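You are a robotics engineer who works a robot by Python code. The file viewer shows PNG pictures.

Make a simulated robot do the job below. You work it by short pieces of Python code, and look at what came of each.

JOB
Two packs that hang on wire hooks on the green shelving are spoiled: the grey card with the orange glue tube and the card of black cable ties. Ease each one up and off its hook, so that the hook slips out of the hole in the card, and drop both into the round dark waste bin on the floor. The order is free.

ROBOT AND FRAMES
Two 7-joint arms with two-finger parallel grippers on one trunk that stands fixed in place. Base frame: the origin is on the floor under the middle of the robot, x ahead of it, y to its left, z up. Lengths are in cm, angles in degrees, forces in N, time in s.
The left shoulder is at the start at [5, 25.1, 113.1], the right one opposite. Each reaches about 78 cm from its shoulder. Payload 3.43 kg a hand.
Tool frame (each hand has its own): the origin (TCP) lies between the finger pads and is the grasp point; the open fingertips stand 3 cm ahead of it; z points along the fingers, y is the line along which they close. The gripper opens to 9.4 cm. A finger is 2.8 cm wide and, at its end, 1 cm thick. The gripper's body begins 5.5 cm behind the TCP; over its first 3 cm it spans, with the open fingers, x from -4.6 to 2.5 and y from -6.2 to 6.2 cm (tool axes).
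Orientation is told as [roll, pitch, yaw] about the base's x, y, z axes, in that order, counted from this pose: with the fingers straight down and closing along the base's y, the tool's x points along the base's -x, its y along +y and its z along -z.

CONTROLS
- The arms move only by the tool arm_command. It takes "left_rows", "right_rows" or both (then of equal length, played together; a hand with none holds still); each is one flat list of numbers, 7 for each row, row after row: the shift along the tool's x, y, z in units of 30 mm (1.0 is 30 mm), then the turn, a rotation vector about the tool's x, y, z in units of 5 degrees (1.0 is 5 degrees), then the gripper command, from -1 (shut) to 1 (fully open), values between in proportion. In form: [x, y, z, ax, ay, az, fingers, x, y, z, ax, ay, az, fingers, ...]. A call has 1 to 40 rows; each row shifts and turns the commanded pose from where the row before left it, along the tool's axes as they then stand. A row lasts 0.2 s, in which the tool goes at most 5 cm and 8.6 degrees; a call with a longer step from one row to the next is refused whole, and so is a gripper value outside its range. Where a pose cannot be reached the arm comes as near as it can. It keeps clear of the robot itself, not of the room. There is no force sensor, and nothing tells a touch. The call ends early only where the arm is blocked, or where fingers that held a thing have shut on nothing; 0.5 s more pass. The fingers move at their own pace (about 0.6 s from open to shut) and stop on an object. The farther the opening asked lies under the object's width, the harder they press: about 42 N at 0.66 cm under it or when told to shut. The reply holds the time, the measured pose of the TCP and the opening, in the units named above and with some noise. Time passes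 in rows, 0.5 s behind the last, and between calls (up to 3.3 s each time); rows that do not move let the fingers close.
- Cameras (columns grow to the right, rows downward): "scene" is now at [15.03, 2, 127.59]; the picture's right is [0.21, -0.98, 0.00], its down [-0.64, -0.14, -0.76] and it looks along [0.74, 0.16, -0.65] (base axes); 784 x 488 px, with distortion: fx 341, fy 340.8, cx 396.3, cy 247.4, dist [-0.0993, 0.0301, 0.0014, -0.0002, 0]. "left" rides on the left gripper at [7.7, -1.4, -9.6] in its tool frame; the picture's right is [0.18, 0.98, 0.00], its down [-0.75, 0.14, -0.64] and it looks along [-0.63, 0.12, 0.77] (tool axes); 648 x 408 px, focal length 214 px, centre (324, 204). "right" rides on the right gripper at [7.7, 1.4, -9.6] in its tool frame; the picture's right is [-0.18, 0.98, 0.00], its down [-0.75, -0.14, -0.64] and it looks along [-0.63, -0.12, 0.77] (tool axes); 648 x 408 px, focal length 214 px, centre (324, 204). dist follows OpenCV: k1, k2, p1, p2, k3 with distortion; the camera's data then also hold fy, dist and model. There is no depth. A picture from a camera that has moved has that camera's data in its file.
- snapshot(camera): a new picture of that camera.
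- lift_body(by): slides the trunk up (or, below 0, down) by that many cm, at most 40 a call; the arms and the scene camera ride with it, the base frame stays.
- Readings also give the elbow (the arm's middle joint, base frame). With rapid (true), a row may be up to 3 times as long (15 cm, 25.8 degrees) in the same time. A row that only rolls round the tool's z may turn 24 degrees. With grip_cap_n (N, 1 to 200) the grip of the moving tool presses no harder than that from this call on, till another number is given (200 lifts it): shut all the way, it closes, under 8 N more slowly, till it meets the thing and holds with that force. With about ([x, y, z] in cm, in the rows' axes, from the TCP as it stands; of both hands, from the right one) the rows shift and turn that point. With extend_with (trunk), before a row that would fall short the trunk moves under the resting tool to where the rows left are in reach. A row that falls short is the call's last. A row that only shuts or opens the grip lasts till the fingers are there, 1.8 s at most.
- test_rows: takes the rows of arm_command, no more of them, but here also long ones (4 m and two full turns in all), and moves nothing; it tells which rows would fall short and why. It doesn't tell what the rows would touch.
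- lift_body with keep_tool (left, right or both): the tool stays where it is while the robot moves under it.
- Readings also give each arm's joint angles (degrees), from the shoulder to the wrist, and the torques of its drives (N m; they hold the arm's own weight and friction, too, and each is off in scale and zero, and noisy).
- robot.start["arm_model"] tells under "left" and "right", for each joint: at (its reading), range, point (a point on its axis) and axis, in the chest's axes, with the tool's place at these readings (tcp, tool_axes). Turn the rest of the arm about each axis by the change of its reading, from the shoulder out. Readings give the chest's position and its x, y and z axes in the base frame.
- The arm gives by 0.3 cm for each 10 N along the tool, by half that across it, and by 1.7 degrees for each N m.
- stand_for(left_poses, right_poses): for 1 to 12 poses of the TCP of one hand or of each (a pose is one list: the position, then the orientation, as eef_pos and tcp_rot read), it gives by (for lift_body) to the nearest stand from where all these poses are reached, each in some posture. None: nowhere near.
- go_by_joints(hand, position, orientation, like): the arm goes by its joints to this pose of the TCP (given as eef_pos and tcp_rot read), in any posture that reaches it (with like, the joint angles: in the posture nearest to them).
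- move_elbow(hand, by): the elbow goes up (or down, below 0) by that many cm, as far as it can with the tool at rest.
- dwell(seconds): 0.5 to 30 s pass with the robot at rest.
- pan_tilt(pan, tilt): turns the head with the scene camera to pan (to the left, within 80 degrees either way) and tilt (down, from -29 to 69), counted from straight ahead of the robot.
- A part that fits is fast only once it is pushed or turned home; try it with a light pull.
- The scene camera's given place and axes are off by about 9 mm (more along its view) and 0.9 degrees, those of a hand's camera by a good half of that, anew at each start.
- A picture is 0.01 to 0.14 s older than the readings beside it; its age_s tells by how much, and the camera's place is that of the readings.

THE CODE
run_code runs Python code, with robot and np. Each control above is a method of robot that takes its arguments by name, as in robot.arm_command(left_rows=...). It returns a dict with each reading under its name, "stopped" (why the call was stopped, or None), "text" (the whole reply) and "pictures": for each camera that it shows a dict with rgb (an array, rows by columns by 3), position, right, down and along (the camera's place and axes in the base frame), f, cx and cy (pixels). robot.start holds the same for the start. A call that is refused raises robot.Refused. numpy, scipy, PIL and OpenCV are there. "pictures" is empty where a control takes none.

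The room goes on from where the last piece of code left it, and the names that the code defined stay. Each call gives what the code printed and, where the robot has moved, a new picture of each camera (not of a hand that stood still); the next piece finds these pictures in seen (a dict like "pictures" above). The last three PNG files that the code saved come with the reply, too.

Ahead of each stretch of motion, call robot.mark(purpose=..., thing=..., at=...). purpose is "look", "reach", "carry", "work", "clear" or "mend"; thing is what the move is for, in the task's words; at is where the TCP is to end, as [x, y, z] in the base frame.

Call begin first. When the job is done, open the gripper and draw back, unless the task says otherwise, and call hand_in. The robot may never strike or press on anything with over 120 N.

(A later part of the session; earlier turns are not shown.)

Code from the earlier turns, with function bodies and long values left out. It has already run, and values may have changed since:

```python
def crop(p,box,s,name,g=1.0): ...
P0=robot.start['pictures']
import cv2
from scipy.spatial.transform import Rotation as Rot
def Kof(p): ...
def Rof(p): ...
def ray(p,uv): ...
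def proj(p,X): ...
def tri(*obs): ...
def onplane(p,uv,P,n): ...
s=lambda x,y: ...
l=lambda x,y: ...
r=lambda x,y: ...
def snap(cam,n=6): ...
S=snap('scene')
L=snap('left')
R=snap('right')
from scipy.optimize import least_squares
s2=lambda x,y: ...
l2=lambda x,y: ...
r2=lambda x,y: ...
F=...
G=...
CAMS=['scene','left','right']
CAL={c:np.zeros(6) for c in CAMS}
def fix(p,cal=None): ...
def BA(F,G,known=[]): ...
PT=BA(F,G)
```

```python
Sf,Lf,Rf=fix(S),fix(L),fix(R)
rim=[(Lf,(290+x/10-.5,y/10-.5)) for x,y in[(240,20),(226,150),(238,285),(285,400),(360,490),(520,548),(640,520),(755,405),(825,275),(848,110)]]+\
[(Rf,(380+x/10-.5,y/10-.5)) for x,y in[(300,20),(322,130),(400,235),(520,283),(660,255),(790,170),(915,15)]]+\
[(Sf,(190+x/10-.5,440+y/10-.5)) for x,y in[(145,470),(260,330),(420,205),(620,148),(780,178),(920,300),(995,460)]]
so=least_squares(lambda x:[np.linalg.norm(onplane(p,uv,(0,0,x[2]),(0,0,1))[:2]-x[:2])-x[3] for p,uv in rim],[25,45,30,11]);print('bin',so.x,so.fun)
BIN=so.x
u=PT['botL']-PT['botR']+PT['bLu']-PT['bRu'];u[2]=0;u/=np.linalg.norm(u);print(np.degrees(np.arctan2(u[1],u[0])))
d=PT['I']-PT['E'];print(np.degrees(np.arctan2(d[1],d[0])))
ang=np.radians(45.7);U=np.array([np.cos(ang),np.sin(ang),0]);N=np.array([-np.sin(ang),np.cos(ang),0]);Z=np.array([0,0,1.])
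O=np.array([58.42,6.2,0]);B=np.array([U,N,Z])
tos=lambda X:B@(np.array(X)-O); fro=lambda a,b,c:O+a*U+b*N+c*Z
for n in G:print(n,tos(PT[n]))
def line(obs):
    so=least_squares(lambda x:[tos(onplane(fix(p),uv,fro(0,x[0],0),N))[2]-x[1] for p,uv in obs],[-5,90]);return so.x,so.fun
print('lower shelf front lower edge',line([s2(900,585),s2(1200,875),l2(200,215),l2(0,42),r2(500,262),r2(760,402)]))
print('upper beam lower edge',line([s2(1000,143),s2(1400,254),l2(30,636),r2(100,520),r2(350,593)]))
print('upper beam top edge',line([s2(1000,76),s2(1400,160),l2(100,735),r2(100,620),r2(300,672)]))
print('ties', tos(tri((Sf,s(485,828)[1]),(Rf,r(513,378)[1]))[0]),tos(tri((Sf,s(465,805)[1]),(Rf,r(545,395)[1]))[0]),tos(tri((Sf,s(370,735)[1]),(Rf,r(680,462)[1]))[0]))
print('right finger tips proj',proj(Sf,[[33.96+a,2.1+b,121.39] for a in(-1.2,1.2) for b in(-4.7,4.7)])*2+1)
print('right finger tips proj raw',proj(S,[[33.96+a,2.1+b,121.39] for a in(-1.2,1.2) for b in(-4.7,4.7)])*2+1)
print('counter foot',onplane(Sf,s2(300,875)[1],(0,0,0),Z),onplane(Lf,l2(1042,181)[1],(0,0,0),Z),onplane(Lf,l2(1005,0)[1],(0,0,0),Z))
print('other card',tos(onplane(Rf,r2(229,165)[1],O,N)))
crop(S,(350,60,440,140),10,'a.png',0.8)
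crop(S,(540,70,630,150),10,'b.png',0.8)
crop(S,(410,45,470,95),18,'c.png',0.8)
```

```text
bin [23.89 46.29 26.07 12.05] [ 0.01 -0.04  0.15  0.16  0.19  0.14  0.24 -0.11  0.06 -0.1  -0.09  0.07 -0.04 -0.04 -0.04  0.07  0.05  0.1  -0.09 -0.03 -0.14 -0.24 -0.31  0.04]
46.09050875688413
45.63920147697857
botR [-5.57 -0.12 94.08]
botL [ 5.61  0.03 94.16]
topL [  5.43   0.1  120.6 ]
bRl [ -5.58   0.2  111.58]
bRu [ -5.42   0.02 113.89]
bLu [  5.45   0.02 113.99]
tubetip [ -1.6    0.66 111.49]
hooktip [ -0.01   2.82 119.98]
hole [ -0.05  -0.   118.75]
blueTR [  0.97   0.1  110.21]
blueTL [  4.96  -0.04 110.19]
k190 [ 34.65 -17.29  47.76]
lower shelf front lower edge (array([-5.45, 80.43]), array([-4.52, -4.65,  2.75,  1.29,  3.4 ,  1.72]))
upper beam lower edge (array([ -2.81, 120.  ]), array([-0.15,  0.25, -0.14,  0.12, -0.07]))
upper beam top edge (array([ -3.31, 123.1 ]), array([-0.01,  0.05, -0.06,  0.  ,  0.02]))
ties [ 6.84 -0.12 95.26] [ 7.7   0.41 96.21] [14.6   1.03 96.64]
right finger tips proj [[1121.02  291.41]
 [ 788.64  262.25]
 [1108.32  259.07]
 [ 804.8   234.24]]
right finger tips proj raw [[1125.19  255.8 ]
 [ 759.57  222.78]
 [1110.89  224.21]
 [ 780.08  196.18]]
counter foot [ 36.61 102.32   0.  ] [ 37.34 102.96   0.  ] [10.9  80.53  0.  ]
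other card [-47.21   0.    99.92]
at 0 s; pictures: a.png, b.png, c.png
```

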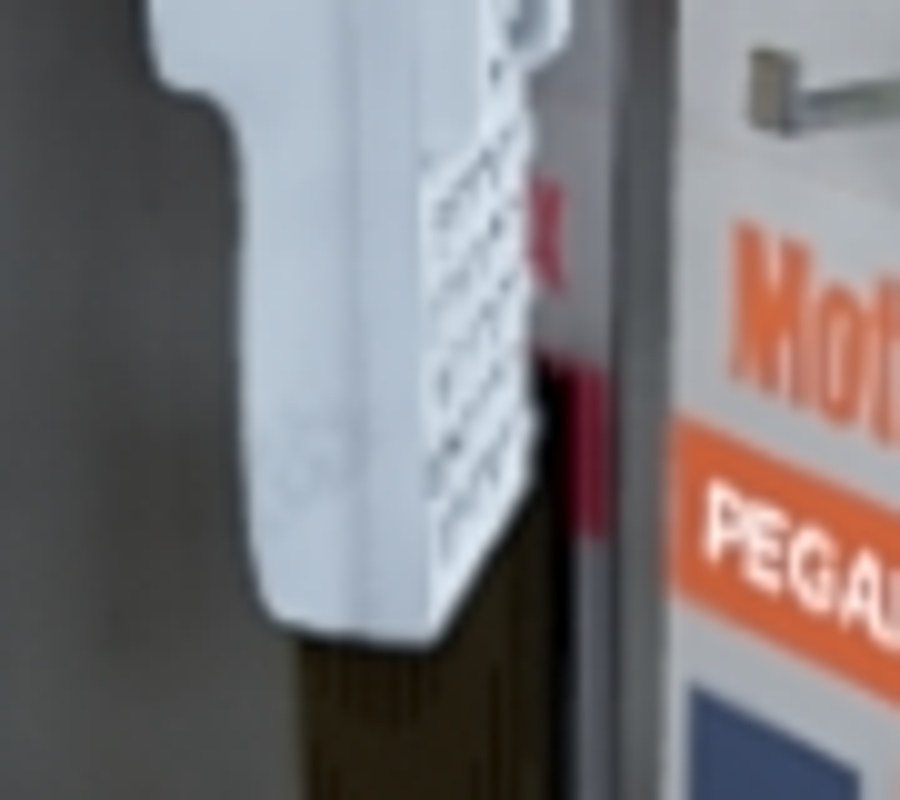

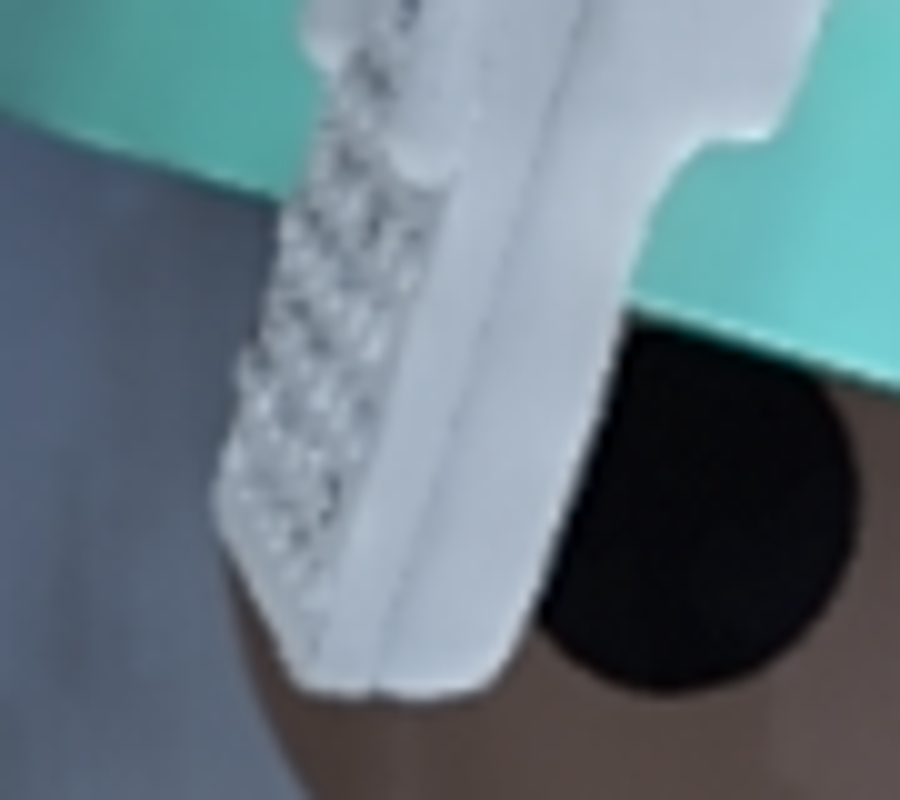

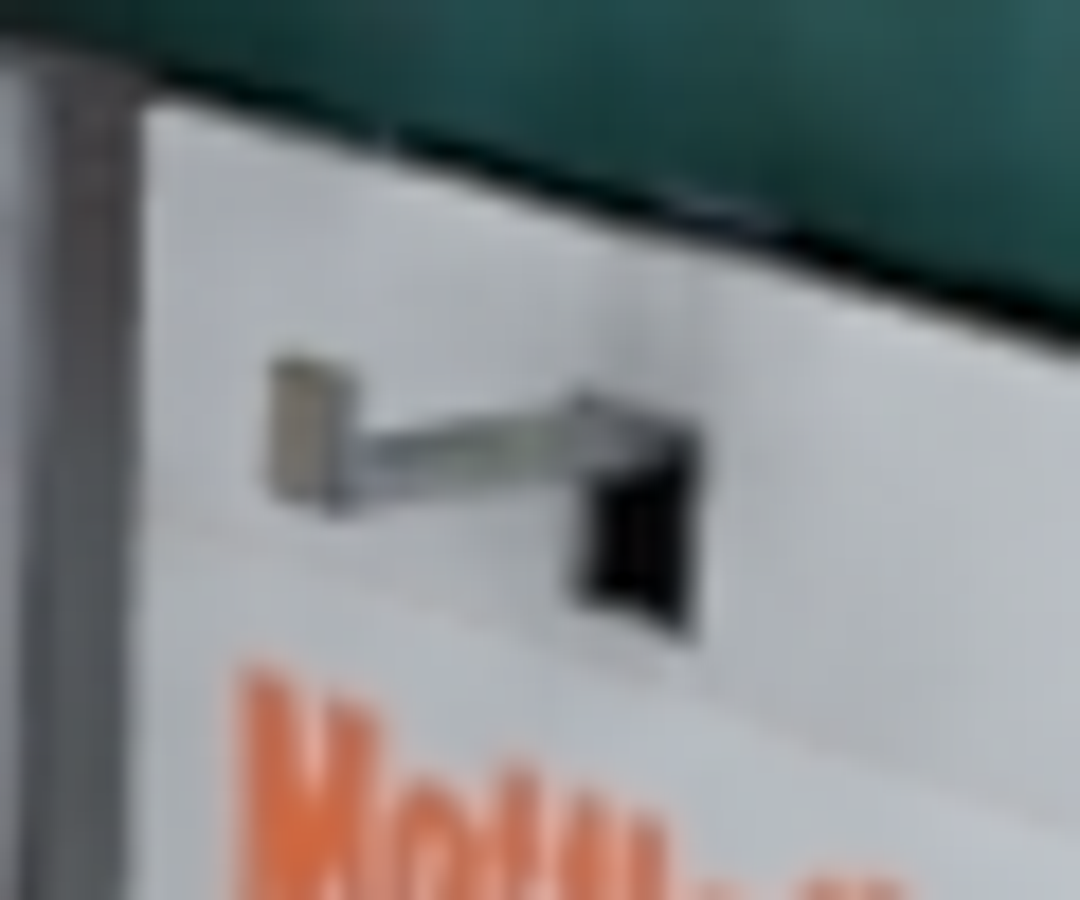

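```python
R0=np.diag([-1.,1,-1])
def rpy2R(rpy):return Rot.from_euler('xyz',rpy,degrees=True).as_matrix()@R0
def R2rpy(M):return Rot.from_matrix(M@R0.T).as_euler('xyz',degrees=True)
st=robot.start
def tool(st,h,v):return np.array(st[h+'_eef_pos'])+rpy2R(st[h+'_tcp_rot'])@np.array(v)
w=1.3
KN=[(tool(st,'right',[w,4.7,3]),s2(786,249),2),(tool(st,'right',[-w,4.7,3]),s2(807,217),2),(tool(st,'right',[w,-4.7,3]),s2(1140,278),2),(tool(st,'right',[-w,-4.7,3]),s2(1123,242),2),
(tool(st,'right',[w,4.7,3]),r2(982,347),1.5),(tool(st,'right',[-w,4.7,3]),r2(976,447),1.5),(tool(st,'right',[w,-4.7,3]),r2(587,415),1.5),(tool(st,'right',[-w,-4.7,3]),r2(628,497),1.5),
(tool(st,'left',[w,4.7,3]),l2(985,386),1.5),(tool(st,'left',[-w,4.7,3]),l2(944,470),1.5),(tool(st,'left',[w,-4.7,3]),l2(608,318),1.5),(tool(st,'left',[-w,-4.7,3]),l2(608,425),1.5)]
G.pop('k190')
import io,contextlib
with contextlib.redirect_stdout(io.StringIO()): PT=BA(F,G,KN)
print(CAL)
for X,(p,uv),_ in KN:print(p['cam'],proj(p,X)[0]-uv,proj(fix(p),X)[0]-uv)
for n in G:print(n,tos(PT[n]),[np.round(proj(fix(p),PT[n])[0]-uv,1) for p,uv in G[n]])
AM=robot.start['arm_model']
def fk(h,q,cz=113.27):
    m=AM[h];T=np.eye(4);pts=[]
    for i in range(7):
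        p=np.array(m['point'][i]);a=np.array(m['axis'][i]);a=a/np.linalg.norm(a)
        pts.append(T[:3,:3]@p+T[:3,3])
        M=np.eye(4);M[:3,:3]=Rot.from_rotvec(a*np.radians(q[i]-m['at'][i])).as_matrix();M[:3,3]=p-M[:3,:3]@p;T=T@M
    c=np.array([0.03,0,cz])
    return T[:3,:3]@np.array(m['tcp'])+T[:3,3]+c,T[:3,:3]@np.array(m['tool_axes']).T,np.array(pts)+c
def ik(h,P,M,q0,cz=113.27,wq=0.002):
    rg=np.array(AM[h]['range']);q0=np.clip(q0,rg[:,0]+2.1,rg[:,1]-2.1)
    def f(q):
        p,Mq,_=fk(h,q,cz);return np.concatenate([p-P,20*Rot.from_matrix(M.T@Mq).as_rotvec(),wq*(q-q0)])
    so=least_squares(f,q0,bounds=(rg[:,0]+2,rg[:,1]-2));return so.x,np.linalg.norm(so.fun[:6])
def axes(z,x):
    z=np.array(z,float);z/=np.linalg.norm(z);x=np.array(x,float);x-=z*(x@z);x/=np.linalg.norm(x);return np.array([x,np.cross(z,x),z]).T
rng=np.random.default_rng(0)
def sols(h,P,M,cz=113.27,n=12):
    rg=np.array(AM[h]['range'])
    for i in range(n):
        q0=np.array(AM[h]['at']) if i==0 else rng.uniform(rg[:,0],rg[:,1])
        q,e=ik(h,P,M,q0,cz)
        if e<0.2:print('  ',i,np.round(q),'elbow',fk(h,q,cz)[2][3])
for nm,P,M in[('side xup',fro(-5,0,108),axes(U,Z)),('side xdn',fro(-5,0,108),axes(U,-Z)),('front xup',fro(-1.6,3,103),axes(-N,Z)),('front xdn',fro(-1.6,3,103),axes(-N,-Z))]:
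    print(nm,R2rpy(M));sols('left',P,M,n=8)
```

```text
{'scene': array([-0.83, -0.38, -0.85, -0.2 , -0.1 ,  0.7 ]), 'left': array([-0.45,  0.22,  1.13,  0.05,  0.07, -0.01]), 'right': array([-0.14, -0.78,  1.62, -0.28, -0.31, -0.2 ])}
scene [-13.76 -12.7 ] [ 0.94 -1.32]
scene [-13.07 -11.16] [-0.48 -0.59]
scene [ -7.28 -10.16] [ 0.01 -0.42]
scene [-6.4  -9.37] [ 0.28 -0.21]
right [-14.12  -3.61] [-0.05  0.99]
right [-12.54  -9.94] [-0.35 -1.54]
right [ 6.47 -7.18] [ 0.74 -0.21]
right [  3.35 -10.99] [-0.1 -1.5]
left [-14.08   7.63] [-0.88  1.21]
left [-10.84   2.69] [-0.18 -0.73]
left [-1.2  11.29] [-0.2   1.89]
left [-0.1   1.73] [ 0.82 -3.64]
botR [-5.49 -0.14 93.68] [array([-0.4,  0.3]), array([-0.2,  0.1]), array([-0.2,  0.3])]
botL [ 5.55 -0.03 93.75] [array([-0.3,  0.1]), array([-0.1,  0.2]), array([-0.3,  0.1])]
topL [  5.4    0.04 119.85] [array([ 0. , -0.1]), array([ 0.1, -0.1])]
bRl [ -5.47   0.19 110.97] [array([ 0. , -0.8]), array([ 0.3, -0.3]), array([-0.4, -0.3])]
bRu [ -5.31   0.01 113.26] [array([-0.1,  0.1]), array([-0. , -0.1]), array([-0. ,  0.3])]
bLu [  5.41  -0.02 113.33] [array([0.4, 0.1]), array([-0.1,  0.4]), array([ 0.5, -0.4])]
tubetip [ -1.55   0.63 110.88] [array([0.1, 0.1]), array([-0. , -0.1]), array([0.1, 0.1])]
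hooktip [  0.04   2.75 119.26] [array([ 0.1, -0.3]), array([ 0.1, -0.3])]
hole [ -0.01  -0.04 118.04] [array([-0.2,  0.6]), array([-0.2,  0.5])]
blueTR [  0.99   0.07 109.61] [array([-0.3,  0.4]), array([-0.2,  0.2]), array([-0.1,  0.3])]
blueTL [  4.91  -0.08 109.58] [array([-0.1,  0.1]), array([-0.,  0.]), array([-0.1,  0.1])]
solution.py:74: UserWarning: Gimbal lock detected. Setting third angle to zero since it is not possible to uniquely determine all angles.
side xup [134.3  90.    0. ]
   1 [ 62. -18. -62.  64. 131. 113.  72.] elbow [ 30.    14.47 100.88]
   5 [ 107.  -21. -126.   64. -130.  113.  120.] elbow [ 31.42  13.08 120.27]
   6 [  56.  -21.  -53.   64.  -61. -107. -113.] elbow [28.22 12.95 98.98]
   7 [  56.  -21.  -53.   64.  -61. -107. -113.] elbow [28.22 12.95 98.98]
side xdn [ 45.7 -90.    0. ]
   1 [ 107.  -21. -126.   64. -130.  113.  -60.] elbow [ 31.42  13.08 120.27]
   2 [ 108.  -21. -127.   64. -130.  113.  -59.] elbow [ 31.31  12.95 120.43]
   3 [  56.  -21.  -53.   64.  119.  107. -113.] elbow [28.23 12.95 98.99]
   4 [  62.  -18.  -62.   64.  -49. -113.   72.] elbow [ 30.    14.47 100.9 ]
   5 [  62.  -18.  -62.   64.  -49. -113.   72.] elbow [ 30.01  14.47 100.9 ]
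   6 [  56.  -21.  -53.   64.  -61. -107.   67.] elbow [28.22 12.95 98.98]
front xup [-135.7   90.     0. ]
   3 [ 22. -21.   8. 107.  45. -65. 128.] elbow [17.43 14.69 88.22]
   4 [  48.   39.  -57.  107.   19.  -16. -139.] elbow [23.79 42.64 98.07]
   5 [ 115.   27. -145.  107.  -51.  -48.  -17.] elbow [ 30.21  37.66 123.19]
   6 [  23.    4.  -12.  107. -129.   46.  -31.] elbow [18.57 26.83 86.74]
   7 [  22.  -21.    8.  107. -135.   65.  -52.] elbow [17.43 14.69 88.22]
front xdn [-44.3 -90.    0. ]
   4 [  88.   43. -108.  107.  -47.  -27.  133.] elbow [ 27.91  44.21 112.03]
   7 [  22.  -21.    8.  107. -135.   65.  128.] elbow [17.43 14.69 88.22]
at 0 s; pictures: none, as the robot has not moved
```

```python
FO=[('right',1,1,s2(786,249)),('right',-1,1,s2(807,217)),('right',1,-1,s2(1140,278)),('right',-1,-1,s2(1123,242)),
('right',1,1,r2(982,347)),('right',-1,1,r2(976,447)),('right',1,-1,r2(587,415)),('right',-1,-1,r2(628,497)),
('left',1,1,l2(985,386)),('left',-1,1,l2(944,470)),('left',1,-1,l2(608,318)),('left',-1,-1,l2(608,425))]
def BA(F,G,verbose=True,extra=None):
    names=list(F)+list(G);allo={**F,**G}
    x0=np.concatenate([np.zeros(18)]+[tri(*allo[n])[0] for n in names]+[[1.3,4.7,3]])
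    sig=np.array([.45,.45,.8,.55,.55,.55]+[.28,.28,.45,.33,.33,.33]*2)
    def res(x):
        cal={c:x[6*i:6*i+6] for i,c in enumerate(CAMS)};o=[x[:18]/sig,(x[-3:]-[1.3,4.7,3])/.4];C={}
        def fx(p):
            if id(p) not in C:C[id(p)]=fix(p,cal)
            return C[id(p)]
        for i,n in enumerate(names):
            X=x[18+3*i:21+3*i]
            for p,uv in allo[n]: o.append((proj(fx(p),X)[0]-uv)/0.6)
            if n in F:o.append([X[2]/0.1])
        for h,a,b,(p,uv) in FO:o.append((proj(fx(p),tool(st,h,x[-3:]*[a,b,1]))[0]-uv)/1.5)
        return np.concatenate(o)
    so=least_squares(res,x0)
    for i,c in enumerate(CAMS):CAL[c]=so.x[6*i:6*i+6]
    print(CAL,so.cost,'finger',so.x[-3:])
    out={}
    for i,n in enumerate(names):
        X=so.x[18+3*i:21+3*i];out[n]=X
        if verbose and n in G:print(n,tos(X),[np.round(proj(fix(p),X)[0]-uv,1) for p,uv in allo[n]])
    return out
PT=BA(F,G)
import warnings;warnings.filterwarnings('ignore')
rgL=np.array(AM['left']['range'])
def side(pitch,yaw,xs):
    p,y=np.radians([pitch,yaw]);h=U*np.cos(y)-N*np.sin(y)
    return axes(h*np.cos(p)-Z*np.sin(p),xs*Z)
from scipy.optimize import minimize
def best(P,M,q0,cz=113.27):
    def eq(x):
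        p,Mq,_=fk('left',x[:7],cz);return np.concatenate([p-P,50*Rot.from_matrix(M.T@Mq).as_rotvec()])
    q,e=ik('left',P,M,np.array(q0,float),cz)
    so=minimize(lambda x:-x[7],np.append(q,0),constraints=[{'type':'eq','fun':eq},{'type':'ineq','fun':lambda x:np.concatenate([x[:7]-rgL[:,0]-x[7],rgL[:,1]-x[:7]-x[7]])}],method='SLSQP',options={'maxiter':40})
    return so.x
for cz in(113.27,103):
  for pitch in(-20,0,15,30):
    for yaw in(0,10):
        x=best(fro(-2.5,0,103),side(pitch,yaw,-1),[56,-21,-53,64,-61,-107,67],cz)
        print(cz,pitch,yaw,np.round(x),fk('left',x[:7],cz)[2][3])
```

```text
{'scene': array([-0.89, -0.49, -1.51, -0.01, -0.16,  0.66]), 'left': array([-0.49,  0.46,  0.52, -0.05,  0.22,  0.03]), 'right': array([-0.15, -0.54,  1.02, -0.31, -0.27, -0.15])} 29.508577957532466 finger [1.43 4.82 2.6 ]
botR [-5.53 -0.05 94.16] [array([-0.3,  0.1]), array([-0.1, -0. ]), array([-0.3,  0.3])]
botL [ 5.52  0.1  94.3 ] [array([-0.2, -0. ]), array([-0.,  0.]), array([-0.3, -0. ])]
topL [  5.3    0.23 120.48] [array([ 0. , -0.1]), array([ 0., -0.])]
bRl [ -5.54   0.29 111.52] [array([ 0. , -0.9]), array([ 0.3, -0.4]), array([-0.4, -0.5])]
bRu [ -5.38   0.12 113.82] [array([-0.1,  0. ]), array([ 0. , -0.1]), array([-0.1,  0.2])]
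bLu [  5.33   0.14 113.94] [array([0.5, 0. ]), array([-0.1,  0.4]), array([ 0.6, -0.6])]
tubetip [ -1.62   0.76 111.45] [array([ 0.1, -0. ]), array([ 0. , -0.1]), array([0.1, 0. ])]
hooktip [ -0.05   2.92 119.86] [array([ 0.1, -0.3]), array([ 0.1, -0.3])]
hole [ -0.09   0.12 118.64] [array([-0.2,  0.6]), array([-0.2,  0.6])]
blueTR [  0.93   0.21 110.19] [array([-0.2,  0.3]), array([-0.1,  0.2]), array([-0.1,  0.2])]
blueTL [  4.85   0.08 110.18] [array([-0.,  0.]), array([-0.,  0.]), array([-0.,  0.])]
113.27 -20 0 [  56.  -14.  -71.   53.  -63. -106.   84.    9.] [29.02 16.15 97.96]
113.27 -20 10 [ 53.  -7. -71.  66. -64. -99.  83.  16.] [28.8  19.58 96.11]
113.27 0 0 [  56.  -16.  -61.   61.  -52. -108.   77.    7.] [29.01 15.42 98.4 ]
113.27 0 10 [  53.   -9.  -62.   74.  -51. -101.   73.   14.] [28.71 18.48 96.38]
113.27 15 0 [  57.  -18.  -52.   64.  -44. -110.   73.    5.] [29.12 14.53 99.21]
113.27 15 10 [  53.  -13.  -53.   76.  -41. -105.   67.   10.] [28.77 17.09 97.08]
113.27 30 0 [  59.  -20.  -43.   65.  -36. -112.   69.    3.] [ 29.35  13.54 100.43]
113.27 30 10 [  55.  -16.  -43.   75.  -33. -108.   62.    7.] [28.97 15.46 98.31]
103 -20 0 [  64.  -13.  -65.   63.  -63. -105.   70.   10.] [31.09 16.78 91.11]
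103 -20 10 [ 61.  -7. -66.  75. -60. -99.  69.  16.] [31.18 19.79 89.65]
103 0 0 [  66.  -17.  -55.   65.  -52. -109.   65.    6.] [30.95 14.68 92.55]
103 0 10 [  62.  -12.  -55.   77.  -48. -104.   61.   11.] [31.02 17.31 90.6 ]
103 15 0 [  68.  -21.  -46.   64.  -44. -113.   62.    2.] [30.9  13.13 94.21]
103 15 10 [  64.  -17.  -46.   76.  -40. -109.   56.    6.] [30.94 15.22 92.01]
103 30 0 [  72.  -24.  -35.   61.  -37. -116.   60.   -1.] [30.89 11.82 96.33]
103 30 10 [  68.  -21.  -36.   72.  -34. -113.   53.    2.] [30.92 13.27 94.08]
at 0 s; pictures: none, as the robot has not moved
```

```python
from scipy.interpolate import PchipInterpolator
from scipy.spatial.transform import Slerp
def path(wps,vmax=3.5,wmax=7.0,ease=True):
    P=np.array([w[0] for w in wps],float);Rs=Rot.from_matrix([w[1] for w in wps]);g=np.array([w[2] for w in wps],float)
    dt=[max(np.linalg.norm(P[i+1]-P[i])/vmax,np.degrees((Rs[i].inv()*Rs[i+1]).magnitude())/wmax,1e-3) for i in range(len(P)-1)]
    T=np.concatenate([[0],np.cumsum(dt)]);fp=PchipInterpolator(T,P);fr=Slerp(T,Rs)
    n=int(np.ceil(T[-1]))+(1 if ease else 0);w=np.ones(n)
    if ease and n>2:w[0]=w[-1]=.5
    ts=np.minimum(np.cumsum(w)/w.sum()*T[-1],T[-1])
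    return [(P[0],Rs[0].as_matrix(),g[0])]+[(fp(t),fr(t).as_matrix(),float(np.interp(t,T,g))) for t in ts]
def rows(ps):
    o=[]
    for (p0,m0,_),(p1,m1,g) in zip(ps[:-1],ps[1:]):
        o+=list(m0.T@(p1-p0)/3)+list(np.degrees(Rot.from_matrix(m0.T@m1).as_rotvec())/5)+[g]
    return [float(v) for v in o]
gv=lambda cm:2*cm/9.4-1
def pose(r,h='left'):return np.array(r[h+'_eef_pos']),rpy2R(r[h+'_tcp_rot'])
p0,m0=pose(st)
W=[(p0,m0,1),(fro(-9,16,104),side(0,35,-1),gv(6)),(fro(-11.5,4,103),side(0,10,-1),gv(6)),(fro(-10,1,103),side(0,3,-1),gv(6)),(fro(-2.5,0.5,103),side(0,3,-1),gv(6))]
ps=path(W);print(len(ps))
t=robot.test_rows(left_rows=rows(ps));print(t)
qg=best(fro(-2.5,0.5,103),side(0,3,-1),[56,-21,-53,64,-61,-107,67]);print(qg)
q=qg[:7]
for P,M,_ in ps[::-1][::2]:
    q,e=ik('left',P,M,q);print(tos(P),np.round(q),round(e,2),fk('left',q)[2][3])
```

```text
22
{'stopped': None, 'text': 'left hand would fall short: row 8, 9, 10, 11, 12, 13, 14, 17, 18, 19 (row 8: joint 4 at its end (1 is at the shoulder); short by 2.9 cm and 7.0 degrees; another posture of the arm reaches the last pose; with extend_with the robot looks for a place from which the rows are in reach)', 'left hand would fall short': 'row 8, 9, 10, 11, 12, 13, 14, 17, 18, 19 (row 8: joint 4 at its end (1 is at the shoulder); short by 2.9 cm and 7.0 degrees; another posture of the arm reaches the last pose; with extend_with the robot looks for a place from which the rows are in reach)', 'pictures': {}}
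[  53.33  -13.44  -59.56   67.11  -54.21 -105.44   74.42    9.56]
[ -2.5   0.5 103. ] [  53.  -13.  -60.   67.  -54. -105.   74.] 0.0 [28.54 16.51 97.03]
[ -8.31  -0.02 103.  ] [  52.  -20.  -63.   65.  -57. -111.   74.] 0.0 [27.23 13.24 97.26]
[-11.67   4.85 103.01] [  44.  -12.  -68.   90.  -60. -113.   65.] 0.0 [25.68 17.33 93.19]
[-10.68  11.9  103.47] [  39.    6.  -71.  119.  -56. -110.   59.] 0.0 [24.43 26.26 90.64]
[ -8.16  17.55 104.32] [  36.   20.  -66.  139.  -43. -106.   55.] 0.0 [22.47 33.8  90.68]
[ -5.59  22.1  105.89] [  30.    8.  -44.  142.  -35. -113.   31.] 3.16 [21.17 27.88 88.33]
[ -2.98  26.41 108.3 ] [  29.  -21.  -15.  142.  -42. -113.  -12.] 4.53 [20.2  13.97 90.13]
[ -0.33  30.42 111.51] [  35.  -21.   -1.  142.  -40. -113.  -26.] 8.0 [22.72 14.42 91.76]
[  2.33  34.11 115.46] [  47.  -21.   12.  139.  -49. -113.  -46.] 12.29 [26.88 14.82 95.75]
[  5.    37.44 120.11] [ 123.  -21.   76.  100. -110. -113.  -83.] 6.1 [ 28.7   16.25 129.11]
[  7.67  40.36 125.41] [ 132.  -21.   83.   85. -127. -113.  -74.] 1.12 [ 26.1   16.29 132.46]
at 0 s; pictures: scene
```

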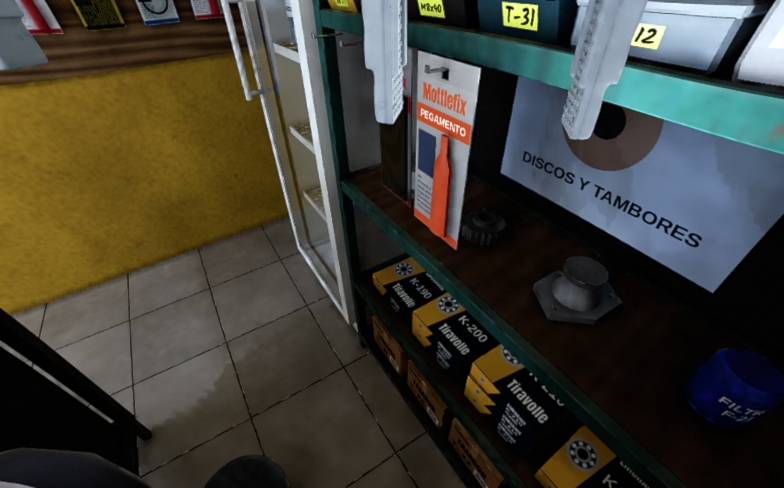

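```python
qs=np.array(st['left_joint angles'])
for (a,b,c,pi,ya) in[(-9.5,12,102,-10,30),(-9.5,8,102,-10,20),(-9.2,2.5,102.5,-8,15)]:
    x=best(fro(a,b,c),side(pi,ya,-1),[50,-5,-63,84,-55,-107,67]);print((a,b,c,pi,ya),np.round(x),fro(a,b,c),R2rpy(side(pi,ya,-1)))
    if b>5:
      for t in np.linspace(0,1,9):
        p,M,pts=fk('left',qs+(x[:7]-qs)*t);print('   tip',tos(p+3*M[:,2]),'base',p,'wrist',pts[5],'elbow',pts[3])
def hz(az,pitch=0):
    a,p=np.radians([az,pitch]);return axes([np.cos(a)*np.cos(p),np.sin(a)*np.cos(p),-np.sin(p)],-Z)
W=[(fro(-2.5,0.5,103),side(5,4,-1),-1),(fro(-2.5,6,105),side(5,4,-1),-1),(np.array([48,22,96.]),hz(25,5),-1),(np.array([35,38,76.]),hz(25,5),-1),(np.array([21.6,45.2,58]),hz(25,5),-1)]
q=qg[:7]
for P,M,_ in path(W)[::2]+[W[-1]]:
    x=best(P,M,q);q=x[:7];print(P,np.round(x),fk('left',q)[2][3],fk('left',q)[2][5])
```

```text
(-9.5, 12, 102, -10, 30) [ 26.  10. -66. 118. -69. -89.  63.  26.] [ 43.2    7.78 102.  ] [-180.   -80.  -164.3]
   tip [  8.32  40.98 123.92] base [ 34.9   40.78 126.92] wrist [ 34.9   40.79 145.92] elbow [  8.75  45.58 134.65]
   tip [ 17.26  51.   114.67] base [ 34.11  53.66 117.62] wrist [ 34.99  50.43 136.32] elbow [  7.28  50.83 128.21]
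   tip [ 21.92  58.09 103.75] base [ 32.59  61.45 106.54] wrist [ 35.29  55.07 124.23] elbow [  6.68  54.01 120.47]
   tip [23.79 59.9  93.15] base [32.69 63.55 95.68] wrist [ 36.01  53.99 111.76] elbow [  7.15  54.85 112.17]
   tip [23.88 55.32 84.59] base [35.68 59.97 86.85] wrist [ 36.8   47.52 101.16] elbow [  8.66  53.27 104.11]
   tip [21.78 44.66 79.87] base [41.02 50.8  81.83] wrist [36.91 36.99 94.21] elbow [11.   49.42 97.05]
   tip [16.13 30.34 80.96] base [46.26 36.96 82.43] wrist [35.41 24.48 91.8 ] elbow [13.82 43.65 91.61]
   tip [ 6.16 17.09 88.96] base [47.91 21.15 89.6 ] wrist [31.58 12.35 93.7 ] elbow [16.62 36.44 88.22]
   tip [ -6.94  10.52 102.52] base [ 43.2    7.78 102.  ] wrist [25.18  2.72 98.7 ] elbow [18.92 28.39 87.07]
(-9.5, 8, 102, -10, 20) [ 30.  -2. -64. 102. -74. -94.  64.  21.] [ 46.06   4.99 102.  ] [ 180.   -80.  -154.3]
   tip [  8.32  40.98 123.92] base [ 34.9   40.78 126.92] wrist [ 34.9   40.79 145.92] elbow [  8.75  45.58 134.65]
   tip [ 17.85  51.68 114.71] base [ 33.99  54.63 117.68] wrist [ 34.61  51.88 136.47] elbow [  7.14  51.21 127.57]
   tip [ 22.6   59.32 102.99] base [ 32.19  62.94 105.83] wrist [ 34.96  57.46 123.81] elbow [  6.66  54.34 119.03]
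   tip [24.2  61.38 91.36] base [32.06 65.05 93.96] wrist [ 36.3   56.61 110.44] elbow [  7.49  54.66 109.99]
   tip [24.1  56.75 82.05] base [35.13 61.23 84.36] wrist [38.22 49.53 99.  ] elbow [  9.57  52.14 101.5 ]
   tip [22.28 45.61 77.05] base [41.11 51.76 79.04] wrist [39.67 37.62 91.64] elbow [12.53 47.05 94.5 ]
   tip [17.23 30.13 78.4 ] base [47.58 37.33 79.91] wrist [39.33 23.13 89.46] elbow [15.82 39.89 89.71]
   tip [ 7.44 15.14 87.35] base [50.5  20.27 88.02] wrist [36.03  8.71 92.27] elbow [18.76 31.36 87.53]
   tip [ -6.72   6.99 102.52] base [ 46.06   4.99 102.  ] wrist [29.2  -3.13 98.7 ] elbow [20.68 22.31 88.03]
(-9.2, 2.5, 102.5, -8, 15) [  43.  -10.  -66.   84.  -65. -102.   70.   13.] [ 50.21   1.36 102.5 ] [ 180.   -82.  -149.3]
[ 56.32   4.76 103.  ] [  53.  -14.  -57.   70.  -51. -106.   72.    9.] [28.52 16.44 97.05] [ 42.19  -7.83 104.66]
[ 52.72   8.08 104.96] [  43.  -12.  -49.   87.  -63. -104.   59.   11.] [25.63 17.45 93.09] [ 38.59  -4.52 106.62]
[ 50.53  13.42 103.15] [ 31.  -3. -45. 105. -63. -95.  52.  20.] [21.51 22.   88.6 ] [ 35.15   2.38 104.81]
[49.05 19.15 98.59] [ 20.  11. -42. 117. -55. -86.  57.  27.] [16.64 29.62 86.16] [ 32.48  10.01 100.25]
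[46.99 23.95 94.19] [ 10.  24. -38. 123. -52. -78.  65.  21.] [11.39 35.97 86.22] [29.83 15.95 95.84]
[44.25 28.27 89.69] [ -0.  33. -36. 123. -55. -73.  77.  21.] [ 6.62 40.28 87.63] [27.1  20.27 91.35]
[41.1  32.22 84.89] [-10.  40. -34. 120. -60. -69.  91.  24.] [ 2.74 43.52 89.91] [23.95 24.22 86.55]
[37.72 35.69 79.93] [-17.  45. -34. 114. -67. -67. 107.  30.] [ 0.24 45.4  91.93] [20.57 27.69 81.59]
[34.26 38.56 74.94] [-21.  47. -36. 105. -75. -68. 121.  39.] [-1.16 45.94 92.83] [17.11 30.56 76.6 ]
[30.62 41.03 69.87] [-28.  40. -29.  93. -88. -62. 134.  38.] [-4.38 43.44 91.7 ] [13.47 33.03 71.53]
[26.74 43.16 64.67] [-23.  41. -41.  77. -90. -70. 148.  24.] [-2.59 43.58 91.12] [ 9.59 35.16 66.33]
[22.65 44.86 59.35] [-16.  36. -54.  56. -90. -78. 162.  10.] [-0.62 41.32 88.87] [ 5.5  36.86 61.01]
[21.6 45.2 58. ] [-14.  34. -57.  49. -90. -79. 167.   5.] [-0.1  40.15 88.02] [ 4.45 37.2  59.66]
at 0 s; pictures: none, as the robot has not moved
```

```python
g8=gv(8)
W=[(p0,m0,1),(fro(5,24,111),side(40,55,-1),1),(fro(-2,13,103),side(0,45,-1),g8),(fro(-9,7,102),side(-10,22,-1),g8),(fro(-9,2.5,102.3),side(-8,15,-1),g8),(fro(-2.5,0.5,103),side(0,4,-1),gv(6))]
ps=path(W);print(len(ps))
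print(robot.test_rows(left_rows=rows(ps))['text'])
q=qg[:7]
for P,M,_ in ps[::-1][::2]:
    x=best(P,M,q);q=x[:7];print(tos(P),P,np.round(x),fk('left',q)[2][3],fk('left',q)[2][5])
```

```text
22
left hand would fall short: row 13, 14, 15, 16, 17, 18, 19, 20, 21 (row 13: joint 1, 2 at its end (1 is at the shoulder); short by 0.8 cm and 2.0 degrees; another posture of the arm reaches the last pose; with extend_with the robot looks for a place from which the rows are in reach)
[ -2.5   0.5 103. ] [ 56.32   4.76 103.  ] [  53.  -13.  -60.   68.  -54. -105.   74.   10.] [28.5  16.81 96.83] [ 42.13  -7.88 103.  ]
[ -8.03   1.66 102.44] [ 51.62   1.62 102.44] [  45.  -11.  -65.   80.  -62. -103.   71.   12.] [26.18 17.6  93.62] [ 35.83  -8.75 100.41]
[ -8.54   7.44 102.01] [ 47.13   5.28 102.01] [ 31.   1. -63. 104. -70. -91.  64.  24.] [21.28 23.7  88.29] [29.76 -1.77 98.94]
[ -4.52  10.8  102.46] [ 47.53  10.51 102.46] [ 29.  16. -57. 122. -51. -82.  60.  22.] [20.2  31.91 88.5 ] [ 28.82   7.47 101.23]
[ -0.93  14.12 103.4 ] [ 47.66  15.4  103.4 ] [ 30.  31. -48. 133. -25. -77.  56.  11.] [19.34 39.11 91.15] [ 28.72  15.52 104.9 ]
[  1.71  17.74 105.69] [ 46.92  19.82 105.69] [ 36.  39. -36. 139.   7. -86.  49.   5.] [20.43 43.04 95.07] [ 28.89  20.92 111.59]
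[  3.81  21.59 108.91] [ 45.63  24.01 108.91] [ 45.  45. -22. 137.  38. -96.  41.   7.] [21.65 45.45 99.12] [ 29.58  25.95 118.89]
[  5.7   25.55 112.33] [ 44.11  28.12 112.33] [ 63.  58. -28. 128.  67. -99.  43.  16.] [ 20.6   49.88 107.44] [ 30.9   30.15 125.83]
[  7.07  29.91 116.19] [ 41.95  32.15 116.19] [ 135.   70. -101.  116.   98.  -87.   41.   28.] [ 13.71  52.5  121.3 ] [ 32.26  33.41 132.48]
[  7.91  34.67 120.61] [ 39.13  36.08 120.61] [ 154.   64. -119.  102.  113.  -99.   32.   16.] [ 12.14  51.18 125.91] [ 33.54  36.68 138.76]
[  8.3   39.73 125.53] [ 35.78  39.89 125.53] [ 167.   54. -136.   86.  126. -112.   22.    3.] [ 10.54  48.44 131.03] [ 34.65  39.98 144.49]
at 0 s; pictures: scene
```

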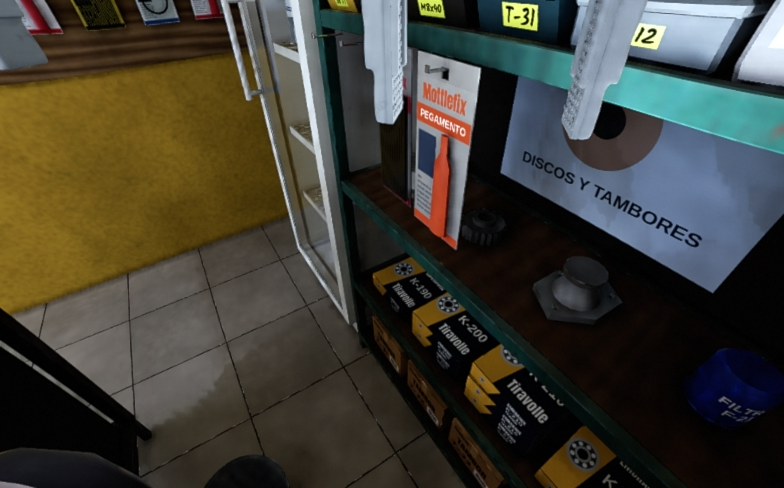

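```python
res=[]
for (a,b,c) in[(4,26,96),(8,28,104),(2,24,92),(6,26,100),(10,28,96),(10,30,108)]:
  for pi,ya in[(0,45),(20,55),(40,55),(20,75),(60,55)]:
    x=best(fro(a,b,c),side(pi,ya,-1),[25,45,-30,125,10,-80,55])
    p,M,_=fk('left',x[:7])
    if np.linalg.norm(p-fro(a,b,c))>.3:continue
    T=np.array([fk('left',qs+(x[:7]-qs)*t)[0] for t in np.linspace(0,1,13)]);d=T[-1]-T[0]
    dev=max(np.linalg.norm(t-T[0]-d*np.clip((t-T[0])@d/(d@d),0,1)) for t in T)
    print((a,b,c,pi,ya),np.round(x),'dev',round(dev,1),'sink',round(c-T[:,2].min(),1),'nmin',round(min(tos(t)[1] for t in T),1))
```

```text
(4, 26, 96, 0, 45) [ -5.  56. -31. 136. -46. -54.  86.   8.] dev 29.1 sink 4.4 nmin 26.0
(4, 26, 96, 20, 55) [ -4.  65. -17. 141.   2. -50.  62.   3.] dev 22.2 sink 2.9 nmin 26.0
(4, 26, 96, 40, 55) [ 17.  63. -22. 139.  35. -72.  47.   5.] dev 19.0 sink 1.6 nmin 26.0
(4, 26, 96, 20, 75) [  9.  88. -35. 134.  -5. -17.  81.  10.] dev 23.6 sink -0.0 nmin 26.0
(4, 26, 96, 60, 55) [ 33.  51. -23. 130.  52. -98.  37.  14.] dev 18.4 sink 1.0 nmin 26.0
(8, 28, 104, 0, 45) [-10.  48.  -0. 142. -11. -46.  56.   2.] dev 20.9 sink 6.5 nmin 28.0
(8, 28, 104, 20, 55) [ -3.  56.  10. 141.  35. -59.  34.   3.] dev 14.7 sink 3.4 nmin 28.0
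(8, 28, 104, 40, 55) [ 23.  62.  -5. 135.  54. -82.  34.   9.] dev 14.5 sink 1.5 nmin 28.0
(8, 28, 104, 20, 75) [  2.  40.  22. 131.  68. -65.  -9.  13.] dev 11.2 sink 2.0 nmin 28.0
(8, 28, 104, 60, 55) [ 56.  65. -34. 123.  72. -94.  37.  21.] dev 16.2 sink 0.7 nmin 28.0
(2, 24, 92, 0, 45) [  1.  52. -44. 130. -55. -58.  90.  14.] dev 33.0 sink 4.5 nmin 24.0
(2, 24, 92, 20, 55) [ -0.  57. -29. 138.  -9. -51.  62.   6.] dev 26.1 sink 3.7 nmin 24.0
(2, 24, 92, 40, 55) [ 17.  56. -31. 137.  23. -72.  48.   7.] dev 22.4 sink 2.4 nmin 24.0
(2, 24, 92, 20, 75) [ -1.  72. -27. 131.   6. -22.  57.  13.] dev 24.2 sink 0.9 nmin 24.0
(2, 24, 92, 60, 55) [ 30.  47. -30. 129.  43. -95.  40.  15.] dev 20.8 sink 1.4 nmin 24.0
(6, 26, 100, 0, 45) [ -7.  50. -16. 139. -30. -49.  70.   5.] dev 25.7 sink 6.0 nmin 26.0
(6, 26, 100, 20, 55) [  0.  67. -10. 141.  16. -52.  55.   3.] dev 19.4 sink 2.7 nmin 26.0
(6, 26, 100, 40, 55) [ 23.  62. -16. 137.  44. -77.  41.   7.] dev 17.3 sink 1.7 nmin 26.0
(6, 26, 100, 20, 75) [ 21.  92. -38. 132.  18. -14.  65.  12.] dev 21.1 sink -0.0 nmin 26.0
(6, 26, 100, 60, 55) [ 45.  57. -29. 126.  61. -97.  38.  18.] dev 17.7 sink 1.0 nmin 26.0
(10, 28, 96, 0, 45) [-17.  37.  -0. 130. -23. -29.  56.  14.] dev 22.3 sink 4.1 nmin 28.0
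(10, 28, 96, 20, 55) [-14.  63.   1. 132.  17. -39.  48.  12.] dev 17.1 sink 1.3 nmin 28.0
(10, 28, 96, 40, 55) [ 14.  75. -18. 130.  45. -56.  42.  14.] dev 15.9 sink 0.1 nmin 28.0
(10, 28, 96, 20, 75) [ 31.  91. -55. 123. -22.  -4. 101.  21.] dev 26.4 sink 0.0 nmin 28.0
(10, 28, 96, 60, 55) [ 30.  56. -17. 121.  57. -92.  27.  23.] dev 16.3 sink 0.3 nmin 28.0
(10, 30, 108, 0, 45) [ -9.  47.  13. 143.   8. -48.  42.   1.] dev 16.1 sink 6.4 nmin 30.0
(10, 30, 108, 20, 55) [  4.  50.  19. 138.  47. -69.  21.   6.] dev 11.8 sink 3.2 nmin 30.0
(10, 30, 108, 40, 55) [ 27.  59.   4. 131.  61. -89.  27.  13.] dev 12.8 sink 1.6 nmin 30.0
(10, 30, 108, 20, 75) [ 11.  39.  27. 128.  73. -78. -11.  16.] dev 10.0 sink 1.6 nmin 30.0
(10, 30, 108, 60, 55) [ 77.  74. -52. 119.  82. -90.  33.  25.] dev 15.9 sink 0.9 nmin 30.0
at 0 s; pictures: none, as the robot has not moved
```

```python
def rep(r,h='left'):
    p,m=pose(r,h);print('t',r['time'],'stop',r['stopped'],'tcp',p,'shelf',tos(p),'z',B@m[:,2],'y',B@m[:,1],'open',r[h+'_opening']);print(' q',r[h+'_joint angles'],'tq',r[h+'_joint torques'],'elbow',r[h+'_elbow'],'chest',r['chest position'])
P1,M1=fro(8,28,103),side(40,55,-1)
robot.mark(purpose='reach',thing='the grey card with the orange glue tube',at=[float(v) for v in fro(-2.5,0.5,103)])
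rr=robot.go_by_joints(hand='left',position=[float(v) for v in P1],orientation=[float(v) for v in R2rpy(M1)],like=[21,62,-7,135,52,-79,35])
rep(rr)
p,m=pose(rr)
W=[(p,m,1),(fro(1,16,101),side(10,45,-1),1),(fro(-4.5,11.5,101.5),side(-5,36,-1),g8),(fro(-9,7,102),side(-10,22,-1),g8),(fro(-9,2.5,102.3),side(-8,15,-1),g8),(fro(-2.5,0.5,103),side(0,4,-1),gv(6))]
ps=path(W);print(len(ps))
print(robot.test_rows(left_rows=rows(ps))['text'])
```

```text
t 2.9 stop None tcp [ 43.9   31.42 103.04] shelf [  7.91  28.01 103.04] z [ 0.44 -0.63 -0.64] y [0.82 0.57 0.  ] open 9.4
 q [21.0, 63.8, -5.7, 134.9, 53.2, -78.5, 35.1] tq [6.37, 7.85, 4.9, 0.67, -0.32, 0.61, -0.03] elbow [11.62, 51.87, 101.38] chest [0.03, 0.0, 113.27]
15
every row is in reach
at 3 s; pictures: scene, left
```

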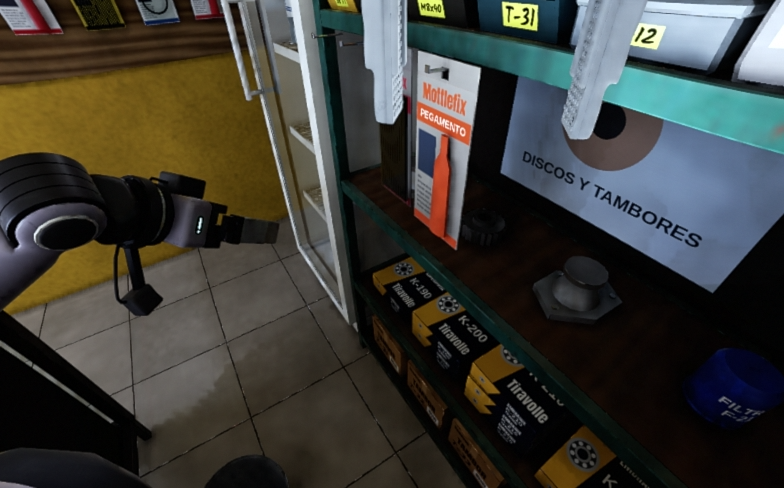

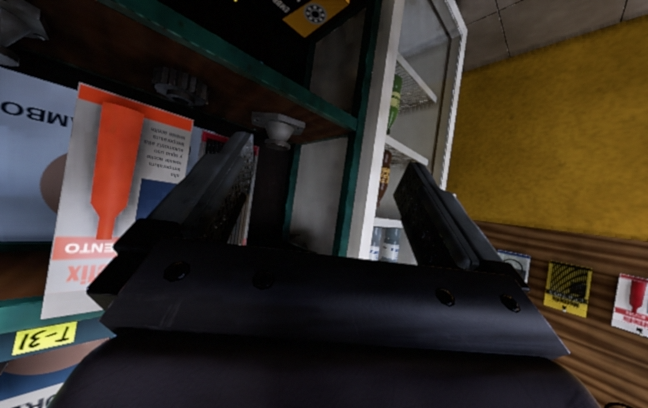

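```python
def sn(c,n=5):
    p=snap(c,n);p['cam']=c;return p
L1=sn('left');S1=sn('scene');r1=rr
cur=[P1,M1,1]
def go(wps,vmax=3.5,wmax=7,ease=True,test=True,**kw):
    global cur,rr
    ps=path([tuple(cur)]+wps,vmax,wmax,ease);rw=rows(ps)
    if test:
        t=robot.test_rows(left_rows=rw)['text']
        if 'every row' not in t:print('NOT MOVED',t);return None
    rr=robot.arm_command(left_rows=rw,**kw);cur=list(wps[-1]);rep(rr)
    p,m=pose(rr);print(' rows',len(ps)-1,'err',B@(p-cur[0]),np.degrees(Rot.from_matrix(cur[1].T@m).as_rotvec()))
    return rr
go([(fro(1,16,101),side(10,45,-1),1),(fro(-4.5,11.5,101.5),side(-5,36,-1),1)])
L2=sn('left');S2=sn('scene');rr2=rr
crop(L2,(170,0,470,290),4,'a.png',0.6)
```

```text
t 5.1 stop None tcp [ 47.09  10.9  101.68] shelf [ -4.55  11.39 101.68] z [ 0.81 -0.58  0.09] y [ 0.58  0.81 -0.  ] open 9.4
 q [22.5, 14.0, -53.1, 121.6, -56.7, -75.7, 59.4] tq [7.11, -0.16, 2.42, 4.25, -0.91, 0.63, 0.06] elbow [17.35, 31.04, 86.58] chest [0.03, 0.0, 113.3]
 rows 9 err [-0.05 -0.11  0.18] [-0.2 -0.2 -0. ]
at 5 s; pictures: scene, left, a.png
```

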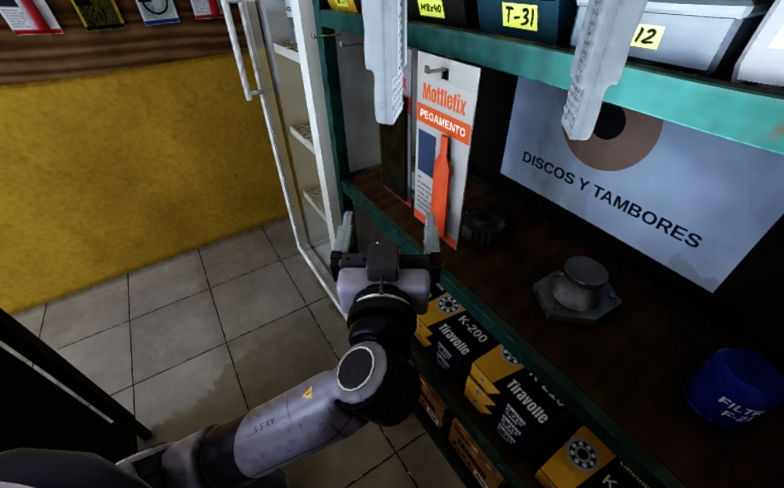

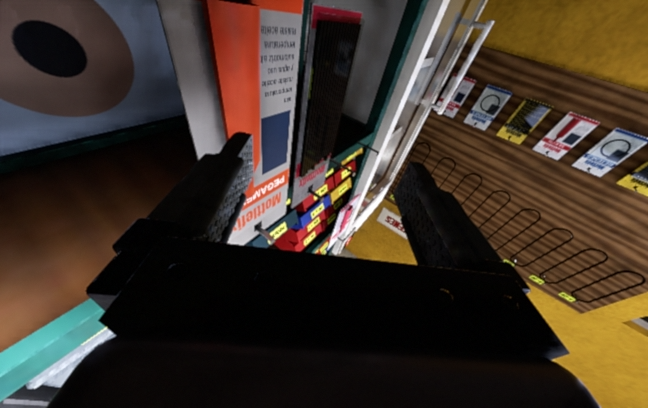

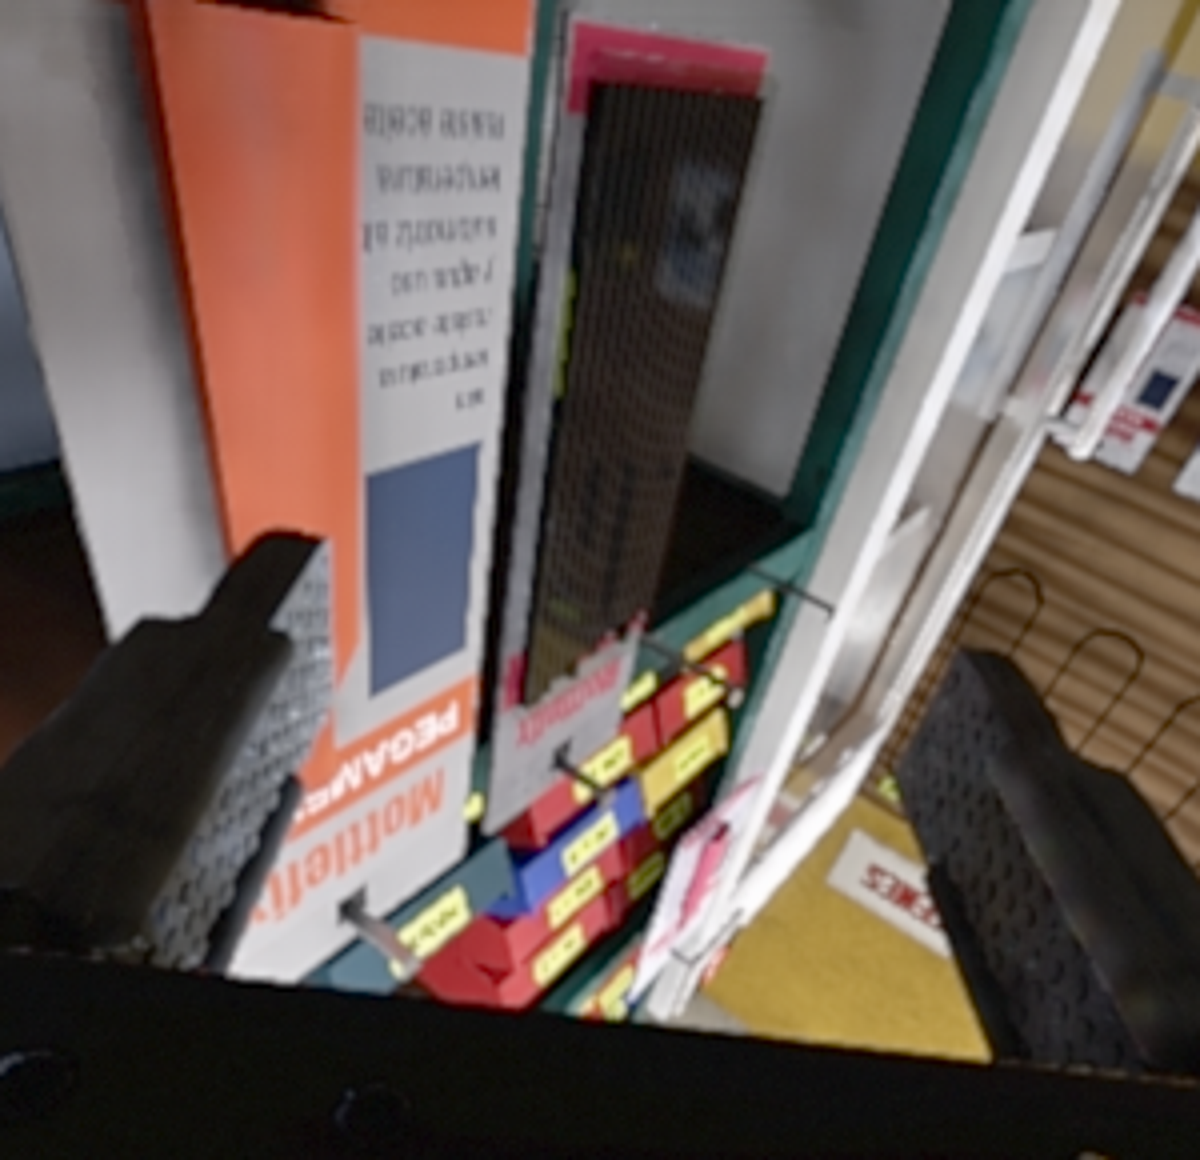

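```python
crop(L2,(235,165,335,255),12,'a.png',0.7)
crop(L1,(20,60,280,340),4,'b.png',0.7)
crop(S2,(320,190,470,280),8,'c.png',0.7)
for n in G: print(n,(proj(fix(L2),PT[n])[0]+.5-[170,0])*4,(proj(fix(L1),PT[n])[0]+.5-[20,60])*4)
```

```text
botR [ -73.71 -192.79] [246.59  92.63]
botL [554.71 -31.81] [701.78 244.49]
topL [467.61 856.58] [588.41 967.54]
bRl [192.05 847.55] [147.51 717.95]
bRu [206.74 897.28] [145.25 799.82]
bLu [477.89 733.31] [615.89 784.52]
tubetip [329.02 783.1 ] [350.28 719.1 ]
hooktip [418.42 965.57] [ 376.95 1021.55]
hole [361.59 900.1 ] [386.53 941.16]
blueTR [384.04 701.35] [468.78 676.69]
blueTL [474.34 649.66] [614.72 679.44]
at 5 s; pictures: a.png, b.png, c.png
```

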